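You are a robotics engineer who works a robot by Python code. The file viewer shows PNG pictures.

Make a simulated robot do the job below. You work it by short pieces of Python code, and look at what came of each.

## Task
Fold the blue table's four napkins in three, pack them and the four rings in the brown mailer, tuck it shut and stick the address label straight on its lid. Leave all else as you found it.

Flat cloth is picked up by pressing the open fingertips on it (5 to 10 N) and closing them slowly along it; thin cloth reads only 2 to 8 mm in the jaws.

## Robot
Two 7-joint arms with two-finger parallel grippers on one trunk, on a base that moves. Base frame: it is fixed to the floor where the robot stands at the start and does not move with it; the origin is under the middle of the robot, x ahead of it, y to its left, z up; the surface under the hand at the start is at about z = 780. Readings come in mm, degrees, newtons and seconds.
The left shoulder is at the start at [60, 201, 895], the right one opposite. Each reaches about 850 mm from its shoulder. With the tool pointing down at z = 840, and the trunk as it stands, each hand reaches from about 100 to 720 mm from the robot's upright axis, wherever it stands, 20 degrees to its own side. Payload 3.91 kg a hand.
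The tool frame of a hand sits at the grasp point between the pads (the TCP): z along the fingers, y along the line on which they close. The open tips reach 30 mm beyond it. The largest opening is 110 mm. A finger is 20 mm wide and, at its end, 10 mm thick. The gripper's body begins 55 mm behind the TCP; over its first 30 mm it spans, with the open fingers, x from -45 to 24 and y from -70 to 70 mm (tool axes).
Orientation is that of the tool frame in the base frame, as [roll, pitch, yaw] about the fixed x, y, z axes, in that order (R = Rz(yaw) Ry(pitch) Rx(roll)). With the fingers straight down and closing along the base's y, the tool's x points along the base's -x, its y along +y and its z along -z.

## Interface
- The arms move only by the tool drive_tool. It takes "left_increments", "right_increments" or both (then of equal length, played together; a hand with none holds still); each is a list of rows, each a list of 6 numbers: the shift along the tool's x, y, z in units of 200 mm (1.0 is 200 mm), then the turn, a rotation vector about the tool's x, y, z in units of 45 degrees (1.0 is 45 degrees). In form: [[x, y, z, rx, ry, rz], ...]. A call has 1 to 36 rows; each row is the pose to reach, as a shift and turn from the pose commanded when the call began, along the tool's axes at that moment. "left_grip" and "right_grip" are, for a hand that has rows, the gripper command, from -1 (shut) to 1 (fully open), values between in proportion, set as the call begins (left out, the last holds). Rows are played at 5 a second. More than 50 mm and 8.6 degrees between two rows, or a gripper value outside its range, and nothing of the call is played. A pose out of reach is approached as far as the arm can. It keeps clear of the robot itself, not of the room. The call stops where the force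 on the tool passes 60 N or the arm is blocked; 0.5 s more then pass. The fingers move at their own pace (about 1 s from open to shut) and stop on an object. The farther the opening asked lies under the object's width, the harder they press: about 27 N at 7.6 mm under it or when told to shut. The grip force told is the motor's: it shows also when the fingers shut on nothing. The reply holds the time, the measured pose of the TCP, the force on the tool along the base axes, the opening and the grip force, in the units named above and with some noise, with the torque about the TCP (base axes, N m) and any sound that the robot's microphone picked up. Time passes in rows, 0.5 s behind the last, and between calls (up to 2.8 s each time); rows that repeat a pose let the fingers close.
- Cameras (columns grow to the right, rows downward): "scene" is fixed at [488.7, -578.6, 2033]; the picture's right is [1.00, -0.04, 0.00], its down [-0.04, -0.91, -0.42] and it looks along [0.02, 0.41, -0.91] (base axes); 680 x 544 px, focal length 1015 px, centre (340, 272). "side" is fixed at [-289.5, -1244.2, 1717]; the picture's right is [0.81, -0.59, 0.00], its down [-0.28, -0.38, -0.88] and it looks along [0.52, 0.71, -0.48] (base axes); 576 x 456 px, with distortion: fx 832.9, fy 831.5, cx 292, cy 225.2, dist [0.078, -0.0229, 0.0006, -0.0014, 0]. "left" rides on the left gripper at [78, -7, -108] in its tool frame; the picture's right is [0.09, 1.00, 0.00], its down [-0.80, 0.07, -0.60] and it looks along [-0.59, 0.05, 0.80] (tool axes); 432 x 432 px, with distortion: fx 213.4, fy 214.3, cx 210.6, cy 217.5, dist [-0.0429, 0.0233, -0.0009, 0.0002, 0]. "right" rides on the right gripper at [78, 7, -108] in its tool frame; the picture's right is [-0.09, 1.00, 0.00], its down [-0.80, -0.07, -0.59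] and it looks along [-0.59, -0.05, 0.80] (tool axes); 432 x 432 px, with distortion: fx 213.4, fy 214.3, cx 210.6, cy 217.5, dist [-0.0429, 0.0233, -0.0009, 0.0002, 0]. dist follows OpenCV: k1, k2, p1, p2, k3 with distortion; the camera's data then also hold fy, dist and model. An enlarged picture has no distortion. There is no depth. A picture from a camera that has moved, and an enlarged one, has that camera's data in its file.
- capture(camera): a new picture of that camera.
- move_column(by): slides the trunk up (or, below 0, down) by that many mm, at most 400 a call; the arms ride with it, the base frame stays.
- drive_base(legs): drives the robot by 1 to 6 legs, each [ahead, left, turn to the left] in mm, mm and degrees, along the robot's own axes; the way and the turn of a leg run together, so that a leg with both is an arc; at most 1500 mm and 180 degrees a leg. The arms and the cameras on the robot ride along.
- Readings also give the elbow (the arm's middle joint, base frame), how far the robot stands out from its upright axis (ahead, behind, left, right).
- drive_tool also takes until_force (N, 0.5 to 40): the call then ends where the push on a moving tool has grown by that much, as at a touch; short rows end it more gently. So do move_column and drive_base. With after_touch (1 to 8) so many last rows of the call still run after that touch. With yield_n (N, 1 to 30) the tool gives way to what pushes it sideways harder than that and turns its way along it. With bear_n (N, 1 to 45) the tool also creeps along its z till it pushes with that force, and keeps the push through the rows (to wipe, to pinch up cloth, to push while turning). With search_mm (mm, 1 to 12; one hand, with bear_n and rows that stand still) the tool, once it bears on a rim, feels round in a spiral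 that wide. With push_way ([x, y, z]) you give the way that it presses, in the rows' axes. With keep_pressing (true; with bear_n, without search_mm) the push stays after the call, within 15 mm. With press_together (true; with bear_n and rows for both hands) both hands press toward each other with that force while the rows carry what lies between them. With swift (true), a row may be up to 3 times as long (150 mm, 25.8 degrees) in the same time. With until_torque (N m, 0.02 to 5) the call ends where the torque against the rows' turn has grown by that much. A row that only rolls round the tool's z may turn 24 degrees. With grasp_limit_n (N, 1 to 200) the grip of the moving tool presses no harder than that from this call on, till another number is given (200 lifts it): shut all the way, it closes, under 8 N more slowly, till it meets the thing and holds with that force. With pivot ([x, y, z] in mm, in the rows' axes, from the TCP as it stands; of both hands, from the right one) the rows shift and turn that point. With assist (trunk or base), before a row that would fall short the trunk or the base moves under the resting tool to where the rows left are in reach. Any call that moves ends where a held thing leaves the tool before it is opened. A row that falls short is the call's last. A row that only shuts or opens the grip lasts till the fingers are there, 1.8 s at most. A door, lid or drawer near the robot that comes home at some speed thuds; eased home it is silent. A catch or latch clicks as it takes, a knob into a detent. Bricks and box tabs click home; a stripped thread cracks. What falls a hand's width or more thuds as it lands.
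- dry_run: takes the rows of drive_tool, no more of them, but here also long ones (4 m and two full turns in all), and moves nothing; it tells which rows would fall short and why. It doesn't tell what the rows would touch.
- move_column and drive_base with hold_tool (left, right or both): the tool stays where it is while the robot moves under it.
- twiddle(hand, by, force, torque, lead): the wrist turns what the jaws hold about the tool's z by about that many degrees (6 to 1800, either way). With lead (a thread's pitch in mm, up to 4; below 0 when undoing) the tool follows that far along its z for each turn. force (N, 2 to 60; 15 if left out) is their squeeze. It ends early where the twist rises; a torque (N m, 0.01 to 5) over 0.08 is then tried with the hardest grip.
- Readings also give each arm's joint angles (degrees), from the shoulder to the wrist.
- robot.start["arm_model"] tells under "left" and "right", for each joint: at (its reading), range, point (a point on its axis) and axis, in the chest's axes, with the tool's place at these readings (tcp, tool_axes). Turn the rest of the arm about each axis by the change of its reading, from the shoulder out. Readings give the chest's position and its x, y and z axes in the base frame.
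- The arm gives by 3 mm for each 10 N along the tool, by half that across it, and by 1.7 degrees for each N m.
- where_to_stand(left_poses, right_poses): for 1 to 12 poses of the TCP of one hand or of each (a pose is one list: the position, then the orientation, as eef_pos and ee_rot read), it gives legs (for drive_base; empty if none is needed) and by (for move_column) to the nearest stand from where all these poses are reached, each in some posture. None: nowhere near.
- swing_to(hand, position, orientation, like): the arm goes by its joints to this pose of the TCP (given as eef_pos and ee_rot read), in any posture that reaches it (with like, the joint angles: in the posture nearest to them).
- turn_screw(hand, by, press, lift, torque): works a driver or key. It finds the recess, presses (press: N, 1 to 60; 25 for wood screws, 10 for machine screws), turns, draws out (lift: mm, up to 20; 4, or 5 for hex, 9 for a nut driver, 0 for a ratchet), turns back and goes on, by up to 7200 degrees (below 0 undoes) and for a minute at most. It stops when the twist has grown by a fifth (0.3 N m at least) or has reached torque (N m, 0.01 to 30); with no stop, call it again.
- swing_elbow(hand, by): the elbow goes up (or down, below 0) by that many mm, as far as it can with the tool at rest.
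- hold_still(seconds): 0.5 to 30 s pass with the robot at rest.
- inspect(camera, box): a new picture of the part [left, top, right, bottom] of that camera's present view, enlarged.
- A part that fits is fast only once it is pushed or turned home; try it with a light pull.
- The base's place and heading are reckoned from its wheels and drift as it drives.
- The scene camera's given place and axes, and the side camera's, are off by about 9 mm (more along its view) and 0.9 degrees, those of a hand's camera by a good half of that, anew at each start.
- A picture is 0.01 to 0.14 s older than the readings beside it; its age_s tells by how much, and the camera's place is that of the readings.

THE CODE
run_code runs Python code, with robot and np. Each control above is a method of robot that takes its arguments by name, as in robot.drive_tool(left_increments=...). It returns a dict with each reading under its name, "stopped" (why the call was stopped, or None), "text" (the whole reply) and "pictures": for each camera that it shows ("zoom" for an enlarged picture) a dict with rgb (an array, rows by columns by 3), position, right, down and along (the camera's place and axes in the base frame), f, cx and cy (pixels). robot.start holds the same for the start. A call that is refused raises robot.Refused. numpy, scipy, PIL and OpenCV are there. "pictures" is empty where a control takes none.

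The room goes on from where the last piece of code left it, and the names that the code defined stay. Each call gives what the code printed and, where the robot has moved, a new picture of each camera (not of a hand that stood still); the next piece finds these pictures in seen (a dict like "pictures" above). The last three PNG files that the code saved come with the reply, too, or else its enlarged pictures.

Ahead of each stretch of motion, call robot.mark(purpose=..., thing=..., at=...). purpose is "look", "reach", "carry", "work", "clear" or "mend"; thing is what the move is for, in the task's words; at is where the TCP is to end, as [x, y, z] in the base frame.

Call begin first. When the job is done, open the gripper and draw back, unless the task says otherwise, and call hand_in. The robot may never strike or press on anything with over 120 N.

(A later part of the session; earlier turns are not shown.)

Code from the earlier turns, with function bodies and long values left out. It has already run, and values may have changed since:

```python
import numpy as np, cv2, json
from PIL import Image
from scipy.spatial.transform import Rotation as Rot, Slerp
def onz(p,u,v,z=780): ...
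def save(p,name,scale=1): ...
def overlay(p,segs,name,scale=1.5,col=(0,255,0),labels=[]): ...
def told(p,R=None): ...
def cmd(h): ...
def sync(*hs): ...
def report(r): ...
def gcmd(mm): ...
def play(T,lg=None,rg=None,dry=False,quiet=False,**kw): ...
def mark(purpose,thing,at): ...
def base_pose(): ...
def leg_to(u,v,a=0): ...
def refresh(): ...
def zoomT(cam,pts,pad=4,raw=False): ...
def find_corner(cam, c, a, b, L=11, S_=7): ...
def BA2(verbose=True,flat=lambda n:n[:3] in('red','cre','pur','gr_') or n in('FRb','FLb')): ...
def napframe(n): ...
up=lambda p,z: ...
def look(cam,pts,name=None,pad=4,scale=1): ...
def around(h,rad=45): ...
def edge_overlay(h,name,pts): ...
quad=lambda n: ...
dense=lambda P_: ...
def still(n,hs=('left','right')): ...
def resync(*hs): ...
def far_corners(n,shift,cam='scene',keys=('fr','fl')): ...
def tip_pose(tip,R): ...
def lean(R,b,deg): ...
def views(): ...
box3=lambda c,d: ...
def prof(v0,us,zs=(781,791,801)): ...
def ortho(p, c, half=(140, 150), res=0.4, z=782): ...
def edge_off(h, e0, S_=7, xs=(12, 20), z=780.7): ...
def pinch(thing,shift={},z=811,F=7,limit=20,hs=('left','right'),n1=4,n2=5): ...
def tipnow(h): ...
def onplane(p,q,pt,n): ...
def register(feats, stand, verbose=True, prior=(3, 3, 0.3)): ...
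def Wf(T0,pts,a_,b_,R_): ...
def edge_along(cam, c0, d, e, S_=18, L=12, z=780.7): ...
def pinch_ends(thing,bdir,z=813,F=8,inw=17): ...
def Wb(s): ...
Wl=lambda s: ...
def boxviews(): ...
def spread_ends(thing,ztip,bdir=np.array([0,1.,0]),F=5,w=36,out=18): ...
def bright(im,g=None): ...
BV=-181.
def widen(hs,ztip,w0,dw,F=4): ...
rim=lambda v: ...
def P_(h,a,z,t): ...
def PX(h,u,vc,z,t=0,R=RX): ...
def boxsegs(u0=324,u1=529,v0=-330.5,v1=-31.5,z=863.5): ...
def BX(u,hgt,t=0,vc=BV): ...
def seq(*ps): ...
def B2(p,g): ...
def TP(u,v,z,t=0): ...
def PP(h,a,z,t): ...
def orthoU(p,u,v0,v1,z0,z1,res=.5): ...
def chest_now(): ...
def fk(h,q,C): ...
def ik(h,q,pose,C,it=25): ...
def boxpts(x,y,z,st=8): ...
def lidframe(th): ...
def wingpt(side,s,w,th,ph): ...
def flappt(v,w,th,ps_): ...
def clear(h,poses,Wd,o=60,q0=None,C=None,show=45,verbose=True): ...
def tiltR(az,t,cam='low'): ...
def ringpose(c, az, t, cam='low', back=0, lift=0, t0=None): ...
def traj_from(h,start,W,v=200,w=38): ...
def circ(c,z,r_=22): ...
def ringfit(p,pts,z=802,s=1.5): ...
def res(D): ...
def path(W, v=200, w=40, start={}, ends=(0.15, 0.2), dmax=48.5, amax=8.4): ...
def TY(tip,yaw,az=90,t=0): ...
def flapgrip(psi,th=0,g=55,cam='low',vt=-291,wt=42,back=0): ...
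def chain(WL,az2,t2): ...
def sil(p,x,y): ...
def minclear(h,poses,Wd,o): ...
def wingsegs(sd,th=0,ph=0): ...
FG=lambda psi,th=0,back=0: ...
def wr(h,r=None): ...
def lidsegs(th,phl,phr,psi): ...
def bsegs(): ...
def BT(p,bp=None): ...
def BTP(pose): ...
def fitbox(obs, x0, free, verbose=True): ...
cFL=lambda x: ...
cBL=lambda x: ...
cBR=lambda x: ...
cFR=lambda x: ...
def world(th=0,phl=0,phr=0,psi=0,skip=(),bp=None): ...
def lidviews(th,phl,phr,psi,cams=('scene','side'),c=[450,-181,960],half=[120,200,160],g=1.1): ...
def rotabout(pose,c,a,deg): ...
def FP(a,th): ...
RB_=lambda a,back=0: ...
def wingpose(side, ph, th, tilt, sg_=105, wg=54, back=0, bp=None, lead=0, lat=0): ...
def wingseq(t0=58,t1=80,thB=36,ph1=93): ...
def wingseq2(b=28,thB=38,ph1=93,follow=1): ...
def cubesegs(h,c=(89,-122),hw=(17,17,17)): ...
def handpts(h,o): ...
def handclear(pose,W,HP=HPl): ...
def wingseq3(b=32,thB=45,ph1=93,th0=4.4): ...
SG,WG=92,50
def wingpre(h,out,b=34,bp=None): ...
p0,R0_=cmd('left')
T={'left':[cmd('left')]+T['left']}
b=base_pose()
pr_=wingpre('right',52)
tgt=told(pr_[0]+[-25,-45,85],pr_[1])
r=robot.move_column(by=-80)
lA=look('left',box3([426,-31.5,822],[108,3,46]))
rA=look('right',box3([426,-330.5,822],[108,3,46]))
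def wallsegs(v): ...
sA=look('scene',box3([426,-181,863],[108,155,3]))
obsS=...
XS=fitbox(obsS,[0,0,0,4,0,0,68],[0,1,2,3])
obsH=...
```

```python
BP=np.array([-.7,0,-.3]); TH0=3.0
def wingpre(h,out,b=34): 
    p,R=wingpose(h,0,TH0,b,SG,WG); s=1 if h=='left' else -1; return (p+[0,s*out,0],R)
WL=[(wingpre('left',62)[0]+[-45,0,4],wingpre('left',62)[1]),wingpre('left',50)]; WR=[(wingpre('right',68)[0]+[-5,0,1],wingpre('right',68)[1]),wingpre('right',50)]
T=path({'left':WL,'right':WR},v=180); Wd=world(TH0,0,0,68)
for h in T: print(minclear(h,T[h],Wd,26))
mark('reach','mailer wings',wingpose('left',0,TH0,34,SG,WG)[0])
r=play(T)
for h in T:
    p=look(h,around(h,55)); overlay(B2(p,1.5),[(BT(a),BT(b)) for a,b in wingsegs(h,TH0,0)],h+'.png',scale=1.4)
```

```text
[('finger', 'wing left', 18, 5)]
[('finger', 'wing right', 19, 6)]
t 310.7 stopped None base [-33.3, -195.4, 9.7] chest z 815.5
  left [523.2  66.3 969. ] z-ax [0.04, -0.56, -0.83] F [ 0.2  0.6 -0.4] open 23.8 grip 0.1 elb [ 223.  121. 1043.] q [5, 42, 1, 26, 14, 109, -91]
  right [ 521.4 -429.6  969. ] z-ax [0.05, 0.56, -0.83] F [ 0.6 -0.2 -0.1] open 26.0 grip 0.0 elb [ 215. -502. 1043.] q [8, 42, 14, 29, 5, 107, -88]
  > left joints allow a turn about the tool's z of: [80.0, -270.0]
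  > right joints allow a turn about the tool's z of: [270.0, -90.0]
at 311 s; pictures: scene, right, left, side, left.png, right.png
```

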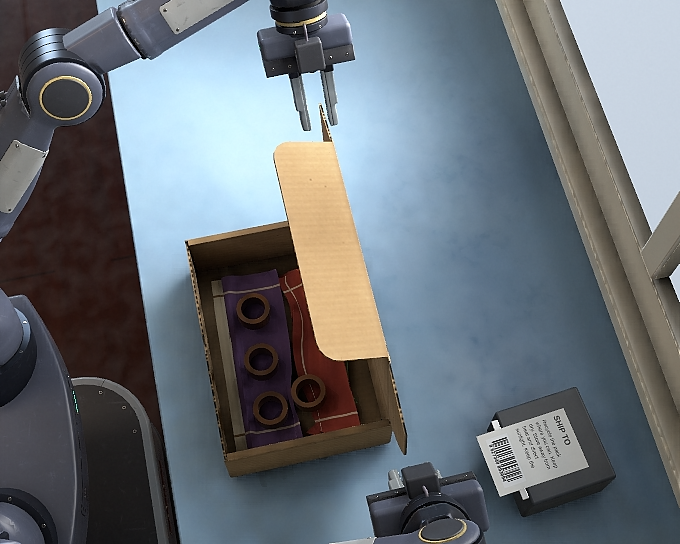

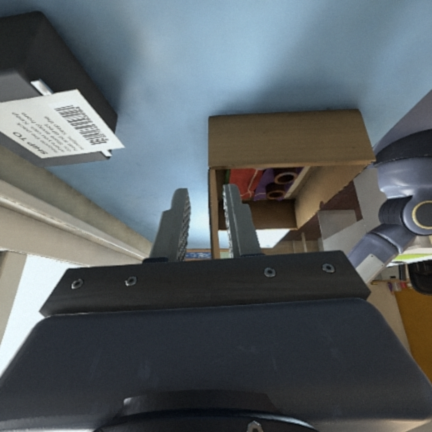

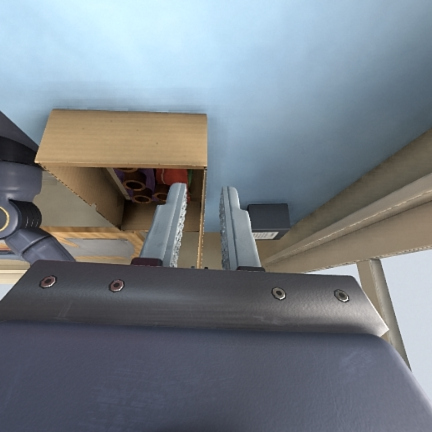

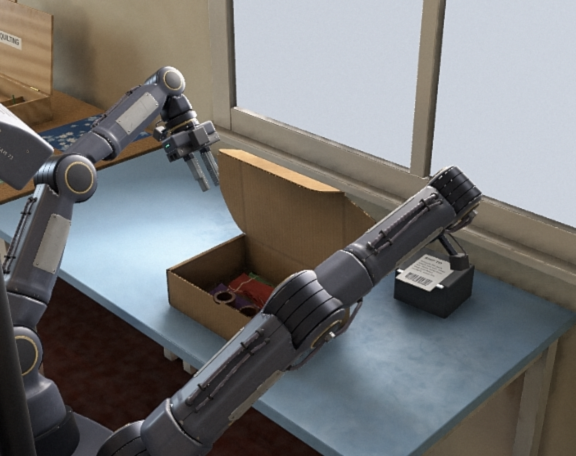

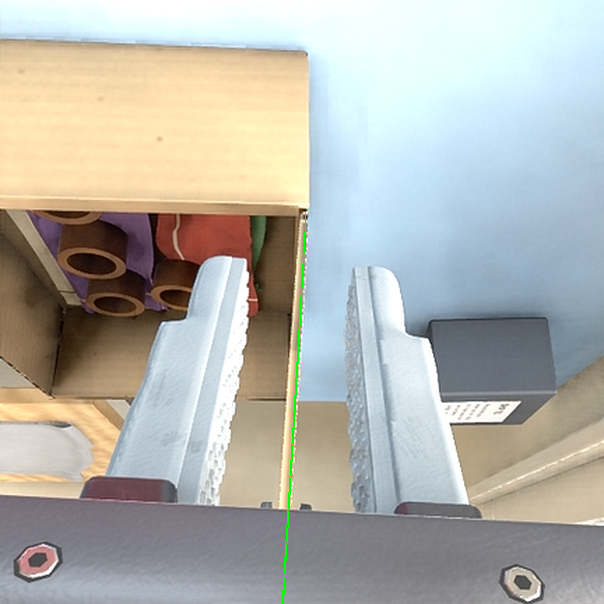

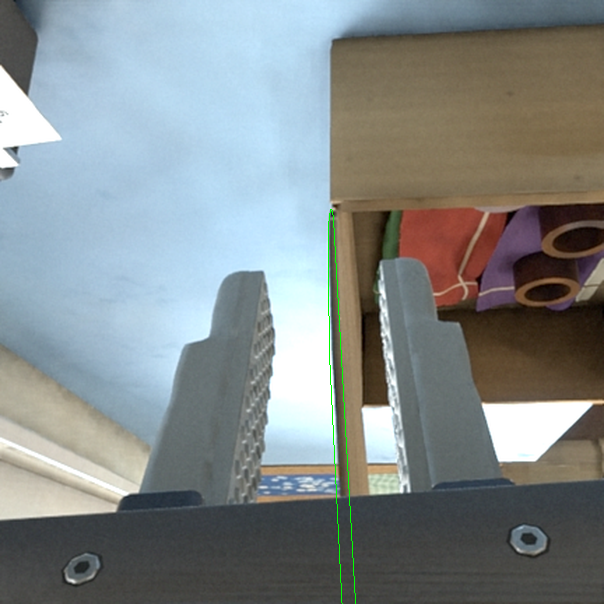

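```python
BP=np.array([-1.6,0,-.3]); HS=('left','right')
r=play(path({h:[wingpre(h,22),wingpre(h,0)] for h in HS},v=100),lg=15,rg=15,quiet=True)
r=play(still(3),lg=4.0,rg=4.0,quiet=True); print([wr(h) for h in HS],r['left_opening'],r['right_opening'])
def WP(h,ph,th,lead=None):
    lead=min(4.5,ph*.35) if lead is None else lead
    return wingpose(h,ph,th,34+th*np.sin(np.radians(min(ph+lead,90))),SG,WG,lead=lead)
mark('work','mailer wings',WP('left',94,TH0)[0])
r=play({h:[WP(h,a,TH0) for a in(2,6,11.5,18,25.5,33,40.5,47,52,55)] for h in HS}); print([wr(h) for h in HS])
lidviews(TH0,55,55,68)
```

```text
[([0.28, 0.46, -0.3], [-0.097, 0.027, -0.03]), ([0.57, -0.2, 0.0], [0.004, 0.081, 0.05])] 3.2 12.5
t 316.9 stopped None base [-33.3, -195.4, 9.7] chest z 815.5
  left [472.3  -9.6 966.6] z-ax [0.52, -0.29, -0.8] F [ 0.4  0.4 -0.1] open 4.6 grip 3.5 elb [  58.  110. 1135.] q [-20, 11, -9, 83, -5, 55, -24]
  right [ 471.  -353.1  966.8] z-ax [0.53, 0.28, -0.8] F [ 1.3 -0.5  0.1] open 5.5 grip 3.7 elb [  58. -488. 1131.] q [-10, 11, 4, 83, -10, 55, -20]
  > left joints allow a turn about the tool's z of: [150.0, -240.0]
  > right joints allow a turn about the tool's z of: [200.0, -160.0]
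[([0.38, 0.44, -0.1], [-0.115, 0.101, -0.19]), ([1.33, -0.53, 0.1], [0.102, 0.125, 0.17])]
at 317 s; pictures: scene, right, left, side, scene.png, side.png
```

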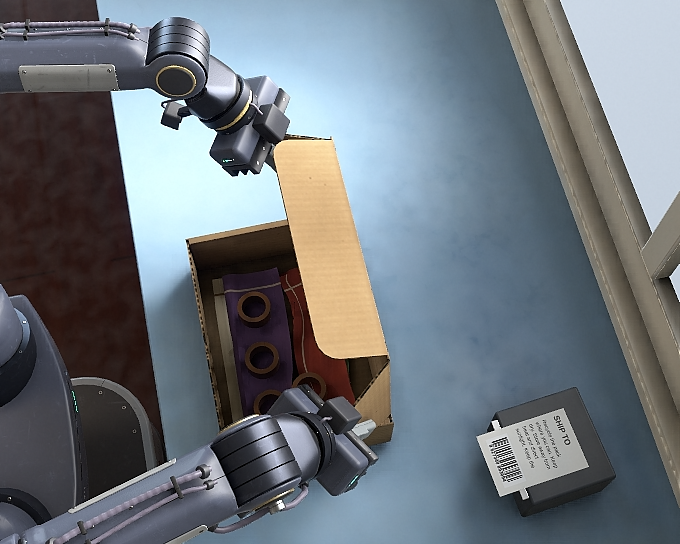

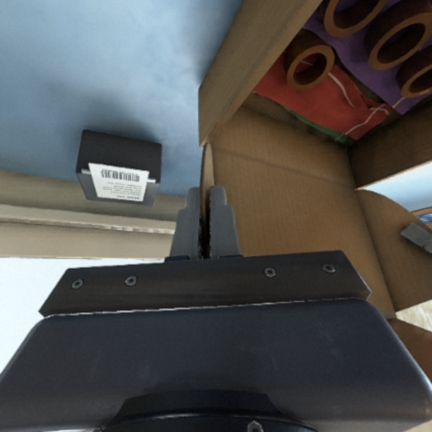

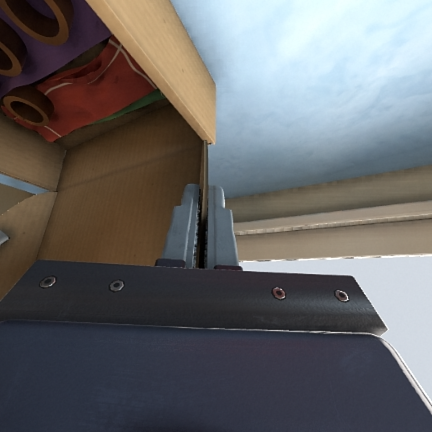

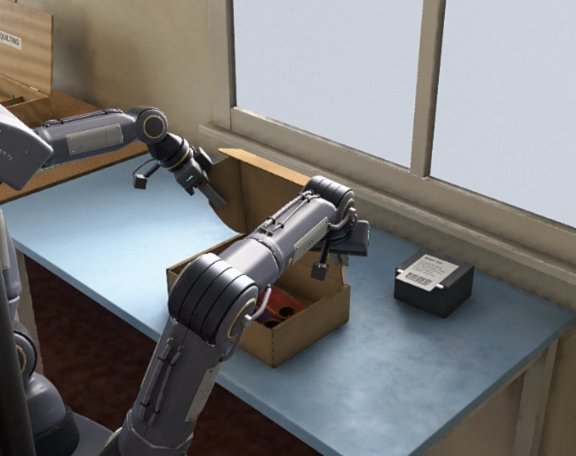

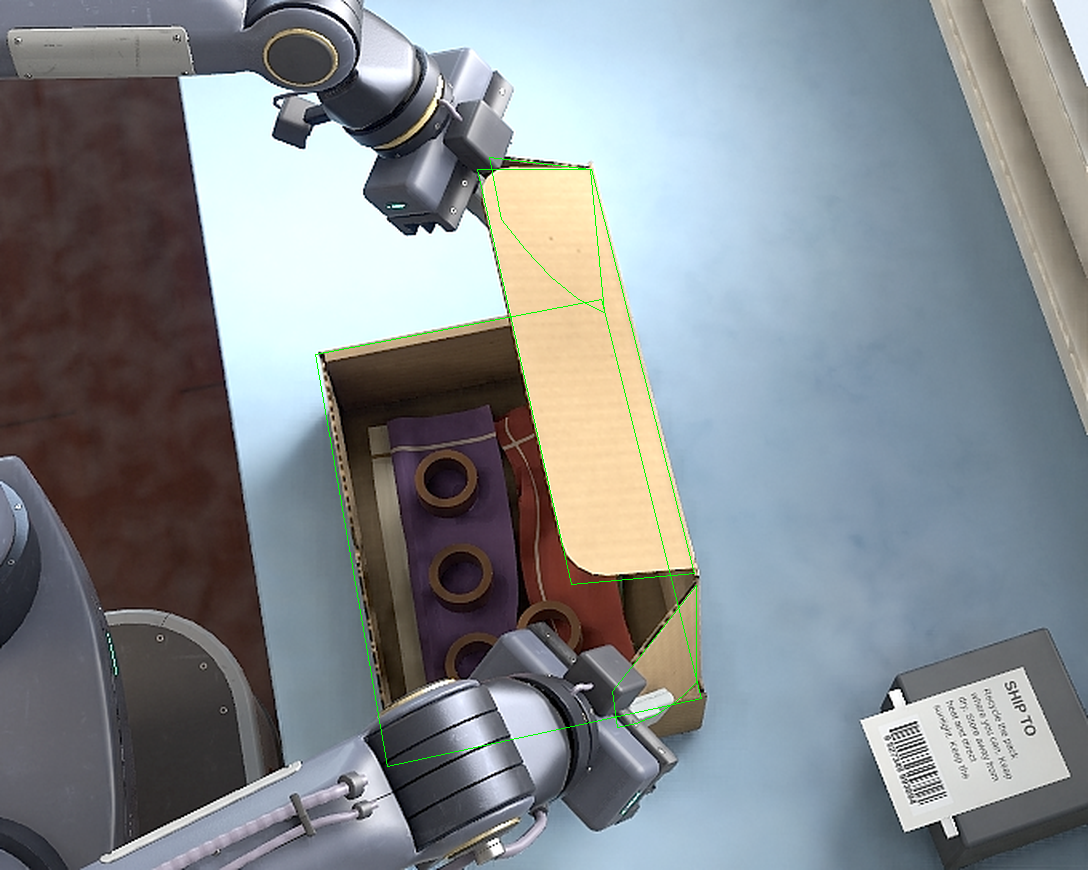

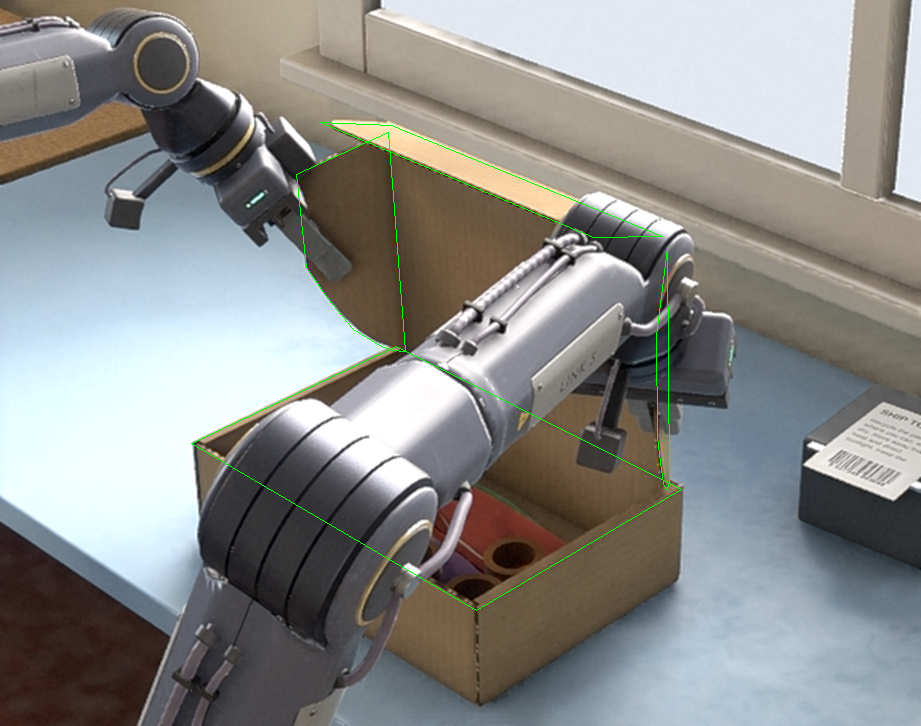

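```python
BP=np.array([-.6,.8,0.])
seq_=[(58,TH0),(64,TH0),(71.5,TH0),(79,TH0),(86,TH0+.5),(91.5,5),(94.5,9),(95,13),(95,15)]
PS={h:[WP(h,a,t,lead=4) for a,t in seq_] for h in HS}
for h in HS: clear(h,PS[h],lambda i:world(seq_[i][1],seq_[i][0],seq_[i][0],68,skip=('wing '+h,'R1','R2','R3','R4')),4,show=22)
r=play(PS); print([wr(h) for h in HS])
lidviews(15,95,95,68,cams=('scene',))
for h,v in(('left',-42),('right',-320)):
    p=look(h,box3([495,v,880],[35,22,25])); overlay(B2(p,2),[(BT(a),BT(b)) for a,b in wingsegs(h,15,95)],h+'.png',scale=1.4)
```

```text
left 9 rows ikerr 0.2 q end [-46, 8, -18, 103, -57, 46, 63] qmin [-46, 8, -18, 84, -57, 46, -19] qmax [-21, 13, -10, 103, -8, 55, 63] elbow [  30.   99. 1142.] 
     [('body', 'flap', 17, 6), ('link', 'flap', 21, 6)]
right 9 rows ikerr 0.2 q end [-35, 9, -5, 102, -59, 48, 65] qmin [-35, 9, -5, 84, -59, 48, -16] qmax [-11, 13, 3, 102, -12, 57, 65] elbow [  37. -471. 1140.] 
     [('body', 'flap', 17, 6), ('link', 'flap', 21, 6)]
t 319.2 stopped None base [-33.2, -195.4, 9.7] chest z 815.5
  left [441.7 -48.3 950.6] z-ax [0.75, 0.08, -0.65] F [ 0.1 -0.   1. ] open 4.6 grip 4.3 elb [  28.  101. 1142.] q [-45, 8, -17, 103, -57, 46, 63]
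  right [ 442.5 -311.6  950.7] z-ax [0.75, -0.08, -0.65] F [1.8 1.  0.9] open 5.6 grip 5.3 elb [  35. -472. 1140.] q [-35, 9, -4, 102, -59, 48, 65]
  > left joints allow a turn about the tool's z of: [230.0, -110.0]
  > right joints allow a turn about the tool's z of: [110.0, -240.0]
[([0.1, -0.02, 1.0], [-0.113, -0.011, -0.19]), ([1.8, 1.01, 0.9], [0.047, 0.215, 0.19])]
at 319 s; pictures: scene, right, left, side, scene.png, left.png, right.png
```

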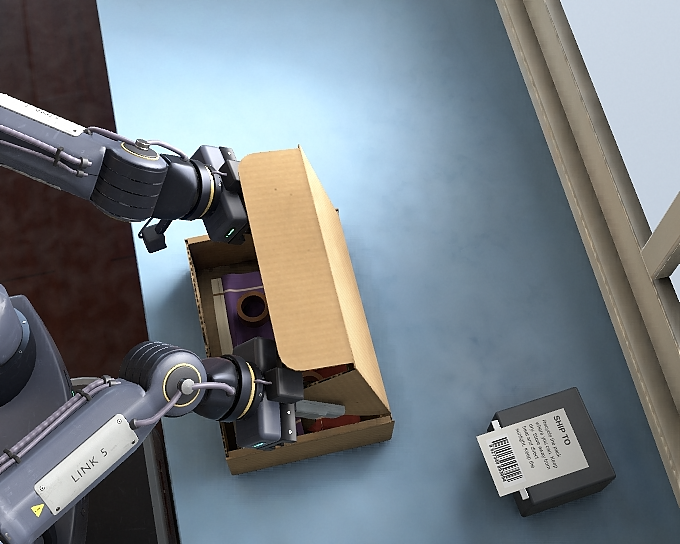

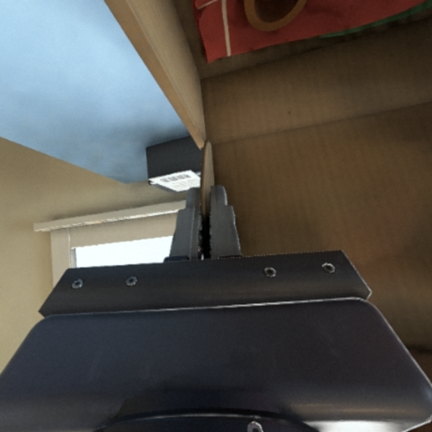

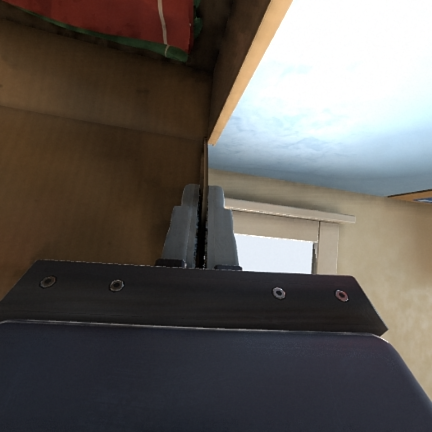

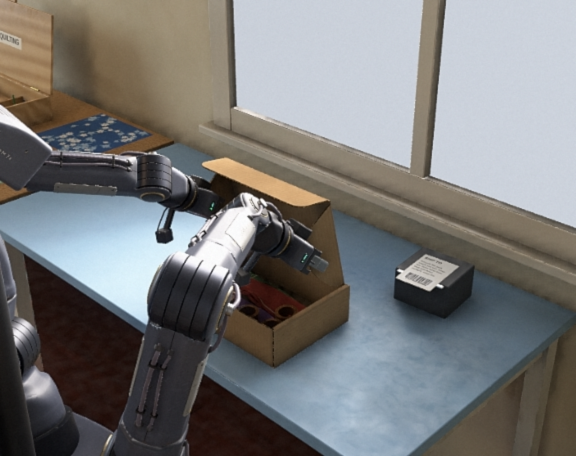

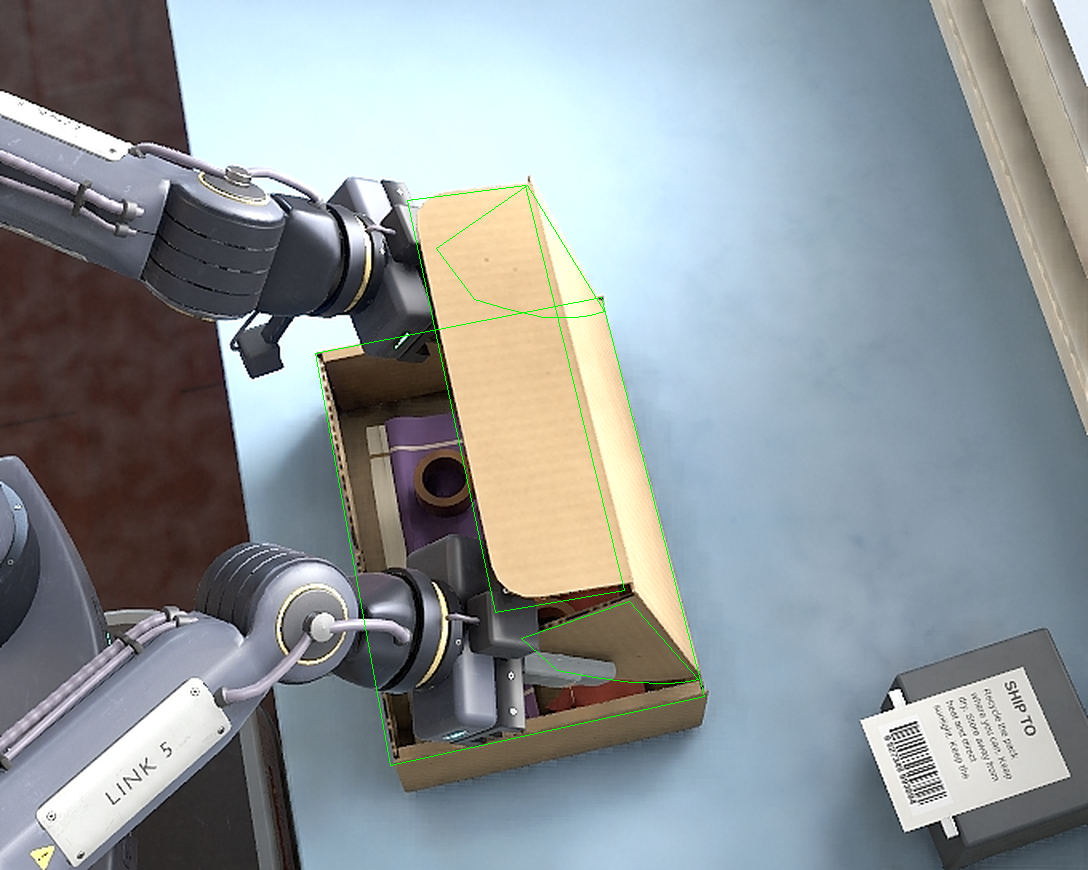

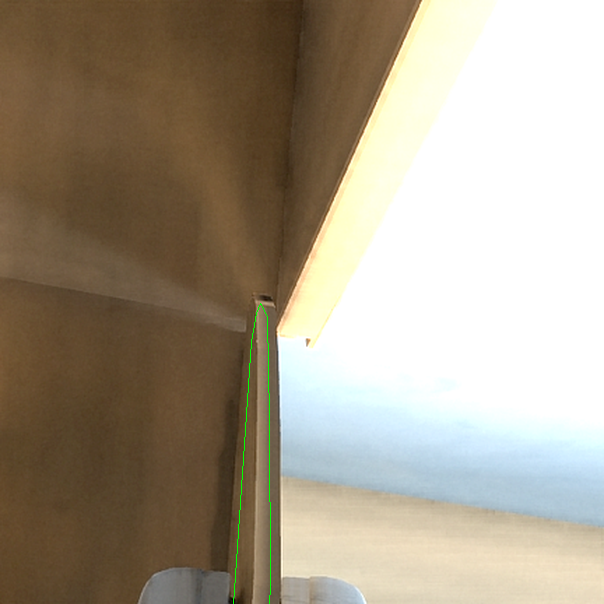

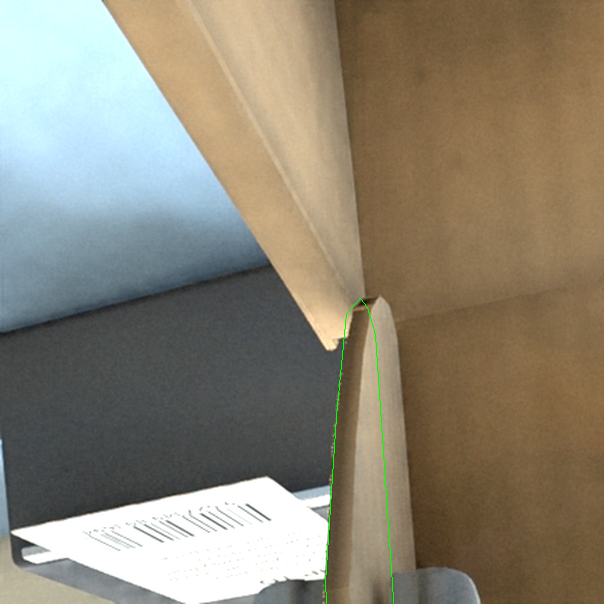

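```python
seq_=[(95,t) for t in(17,21,26,31,36,40.5,44,46)]
PS={h:[WP(h,a,t,lead=4) for a,t in seq_] for h in HS}
for h in HS: clear(h,PS[h],lambda i:world(seq_[i][1],95,95,66,skip=('wing '+h,'R1','R2','R3','R4')),5,show=22)
play(PS,dry=True)
mark('work','mailer lid',PS['left'][-1][0])
r=play(PS); print([wr(h) for h in HS])
lidviews(46,95,95,66)
```

```text
left 8 rows ikerr 0.1 q end [-47, 11, -20, 134, -134, 53, 144] qmin [-49, 5, -20, 105, -134, 40, 67] qmax [-46, 11, -17, 134, -61, 53, 144] elbow [  40.   87. 1143.] 
     [('camera', 'box', 14, 7), ('body', 'box', 14, 7), ('finger', 'box', 15, 7), ('body', 'flap', 19, 0), ('link', 'box', 21, 7)]
right 8 rows ikerr 0.0 q end [-37, 12, -7, 133, -133, 55, 142] qmin [-38, 6, -7, 105, -133, 42, 69] qmax [-35, 12, -5, 133, -63, 55, 142] elbow [  48. -460. 1141.] 
     [('camera', 'box', 14, 7), ('body', 'box', 14, 7), ('finger', 'box', 15, 7), ('body', 'flap', 19, 0), ('link', 'box', 21, 7)]
8 rows: every row is in reach
t 320.6 stopped stopped in row 5 (right hand): the held thing left the tool; the commanded pose is now the measured one base [-33.2, -195.4, 9.7] chest z 815.5
  left [418.2 -47.9 918.7] z-ax [0.92, 0.08, -0.38] F [ 0.3 -1.8  1.9] open 5.5 grip 6.0 elb [  14.  113. 1140.] q [-48, 5, -19, 124, -104, 40, 112]
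  right [ 419.7 -312.6  919. ] z-ax [0.92, -0.09, -0.37] F [2.2 0.2 2.9] open 5.5 grip 3.8 elb [  22. -479. 1139.] q [-38, 6, -6, 123, -105, 43, 112]
  > left joints allow a turn about the tool's z of: [280.0, -60.0]
  > right joints allow a turn about the tool's z of: [60.0, -280.0]
  > stopped in row 5 (right hand): the held thing left the tool; the commanded pose is now the measured one
[([0.31, -1.78, 1.9], [-0.033, -0.015, -0.35]), ([2.17, 0.24, 2.9], [-0.001, 0.051, 0.12])]
at 321 s; pictures: scene, right, left, side, scene.png, side.png
```

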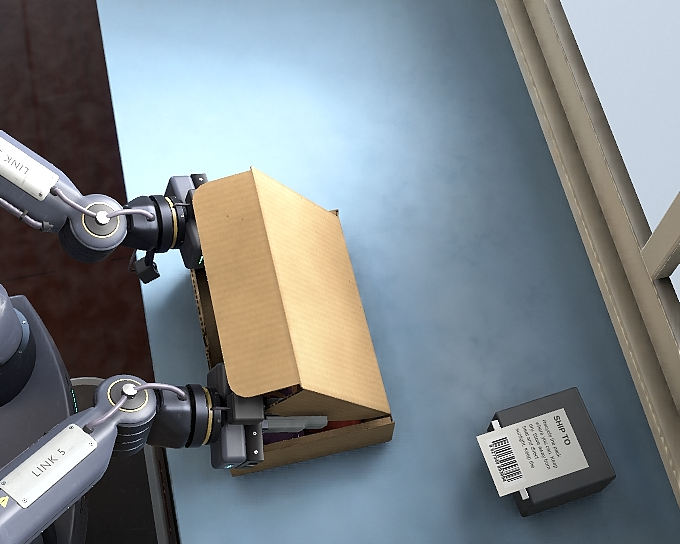

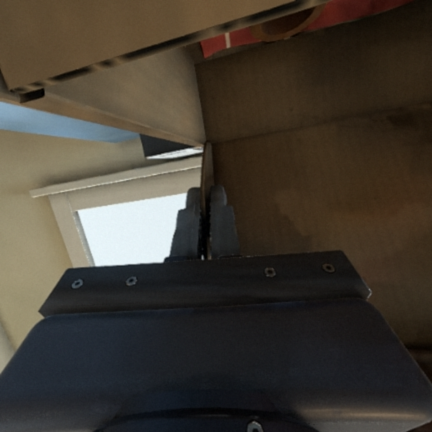

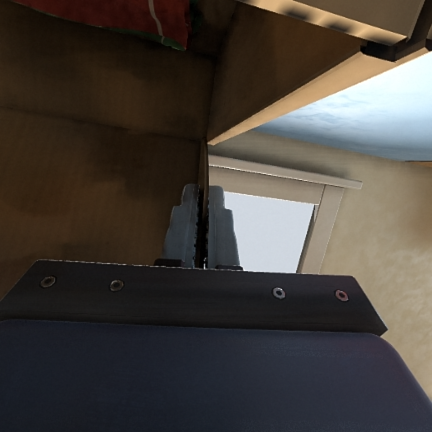

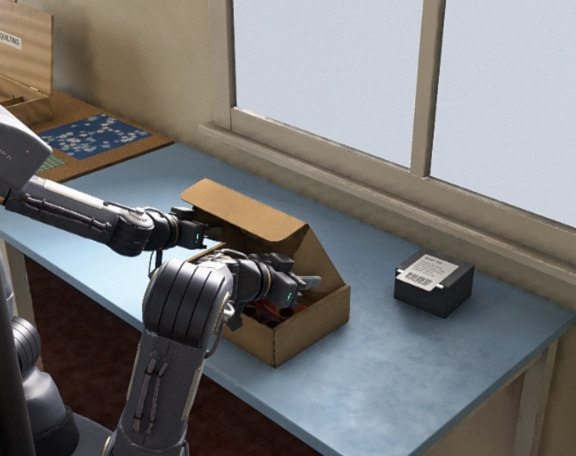

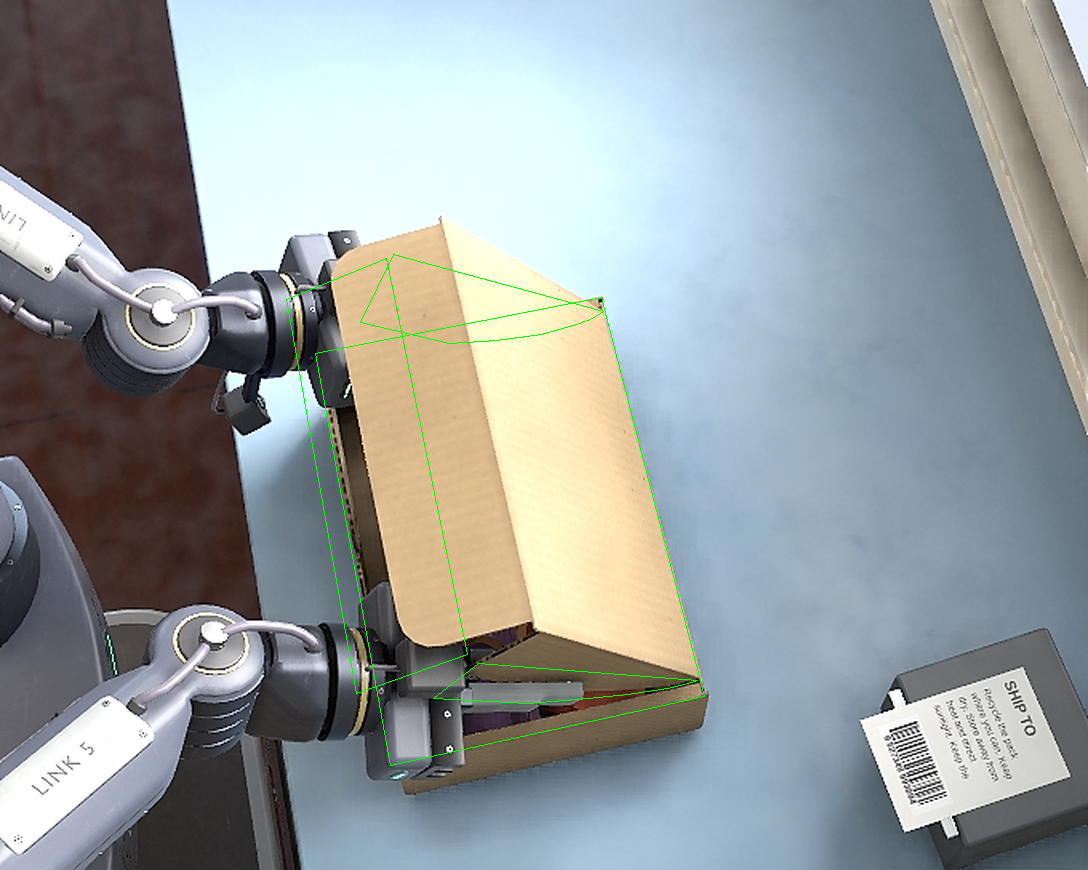

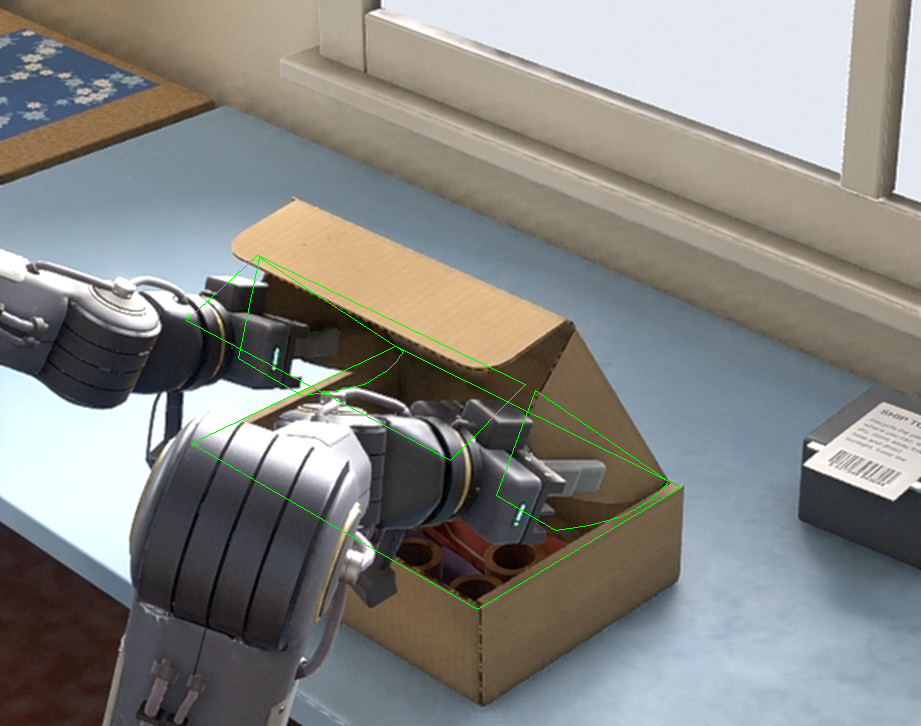

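```python
sA=look('scene',box3([440,-181,940],[110,155,90])); save(B2(sA,1.0),'s.png',2)
rA=look('right',box3([490,-320,870],[40,15,15])); lA=look('left',box3([490,-42,870],[40,15,15]))
M=Image.new('RGB',(864,432)); M.paste(Image.fromarray(B2(lA,2)['rgb']),(0,0)); M.paste(Image.fromarray(B2(rA,2.5)['rgb']),(432,0)); M.resize((1296,648),Image.LANCZOS).save('m.png')
for h in HS:
    e=[(np.linalg.norm(WP(h,95,t,lead=4)[0]-cmd(h)[0]),t,np.degrees(Rot.from_matrix(WP(h,95,t,lead=4)[1].T@cmd(h)[1]).magnitude())) for t in np.arange(28,40,.25)]; print(h,min(e))
```

```text
left (np.float64(0.3119085855542092), np.float64(34.0), np.float64(0.6781302751226828))
right (np.float64(0.9204963645962551), np.float64(33.5), np.float64(0.4273023873076628))
at 321 s; pictures: s.png, m.png
```

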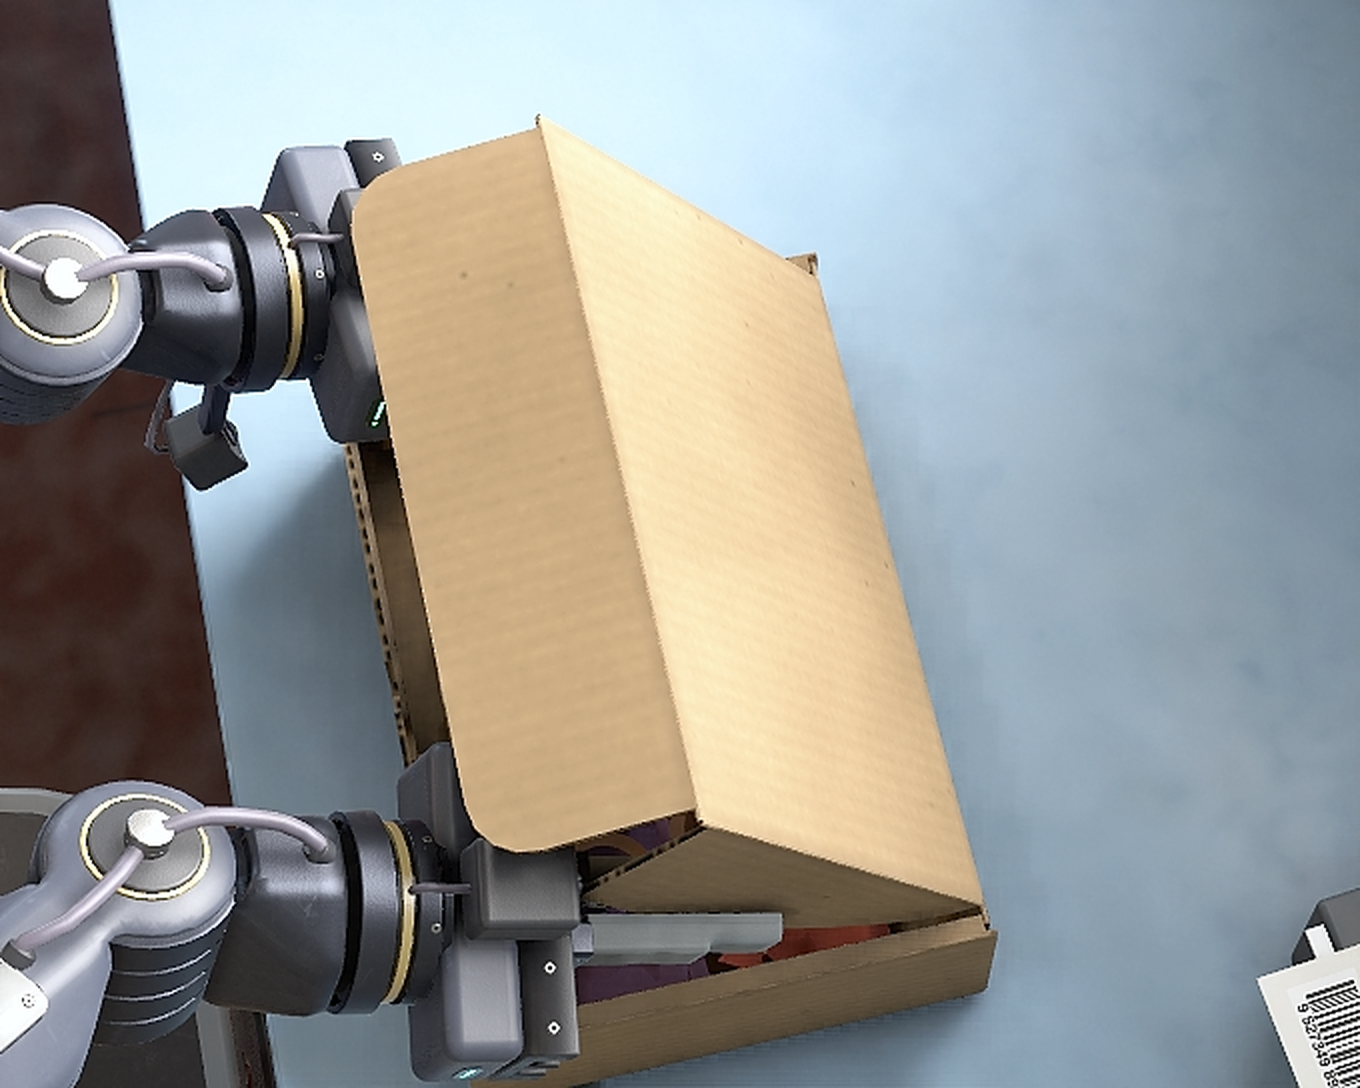

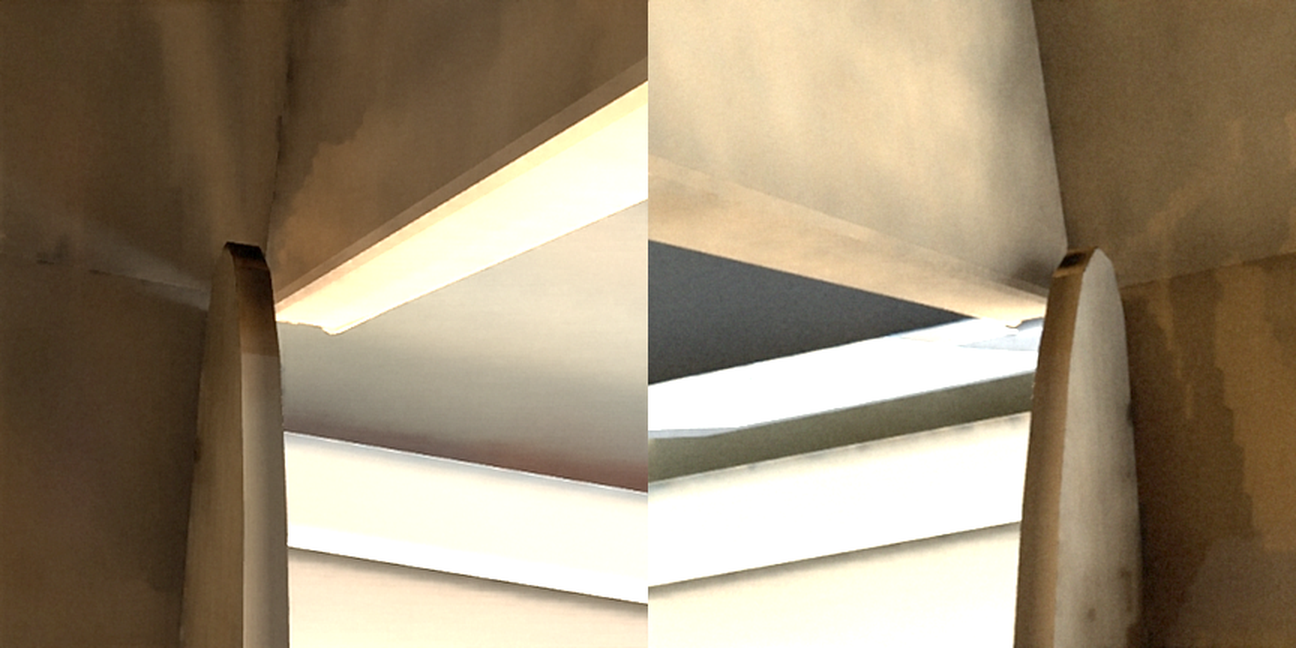

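```python
X=fitbox([(sA,540/2,129/2,lambda x:flappt(-47.2,0,x[3],x[6])),(sA,695/2,809/2,lambda x:flappt(-314.8,0,x[3],x[6])),(sA,816/2,254/2,cBL),(sA,996/2,932/2,cBR)],[0,0,0,32,95,95,66],[0,1,2,3])
seq_=[(95,t) for t in(34,34.5,37,40.5,44,46.8,48)]
PS={h:[WP(h,a,t,lead=3) for a,t in seq_] for h in HS}
for h in HS: clear(h,PS[h],lambda i:world(seq_[i][1],95,95,66,skip=('wing '+h,'R1','R2','R3','R4')),3,show=16)
mark('work','mailer lid',PS['left'][-1][0])
r=play(PS,lg=.6,rg=.6); print([wr(h) for h in HS])
lidviews(48,95,95,66)
```

```text
fit [1.7, 0.3, 0.3, 32.4, 95.0, 95.0, 66.0] res [-0.3, -1.0, 0.2, 1.3, 0.0, -0.8, 0.0, 0.5]
left 7 rows ikerr 0.2 q end [-45, 13, -19, 135, -139, 55, 148] qmin [-48, 5, -19, 124, -139, 40, 112] qmax [-45, 13, -19, 135, -106, 55, 148] elbow [  46.   82. 1143.] 
     [('body', 'box', 8, 6), ('camera', 'box', 11, 6), ('finger', 'box', 12, 6)]
right 7 rows ikerr 0.1 q end [-36, 13, -7, 135, -137, 58, 146] qmin [-38, 6, -7, 123, -137, 42, 112] qmax [-36, 13, -7, 135, -106, 58, 146] elbow [  55. -456. 1140.] 
     [('body', 'box', 8, 6), ('camera', 'box', 11, 6), ('finger', 'box', 12, 6)]
t 322.7 stopped None base [-33.3, -195.4, 9.7] chest z 815.5
  left [408.1 -49.1 890.3] z-ax [0.99, 0.07, -0.13] F [ 1.3 -2.6  2.6] open 2.9 grip 13.6 elb [  46.   84. 1143.] q [-45, 12, -19, 136, -140, 55, 148]
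  right [ 408.1 -310.4  890.6] z-ax [0.99, -0.07, -0.13] F [1.5 4.1 1.6] open 2.9 grip 13.8 elb [  55. -457. 1140.] q [-35, 13, -6, 135, -138, 58, 145]
  > left joints allow a turn about the tool's z of: [360.0, -20.0]
  > right joints allow a turn about the tool's z of: [30.0, -360.0]
[([1.29, -2.55, 2.6], [0.196, 0.2, -0.35]), ([1.51, 4.11, 1.6], [-0.237, -0.081, 0.28])]
at 323 s; pictures: scene, right, left, side, scene.png, side.png
```

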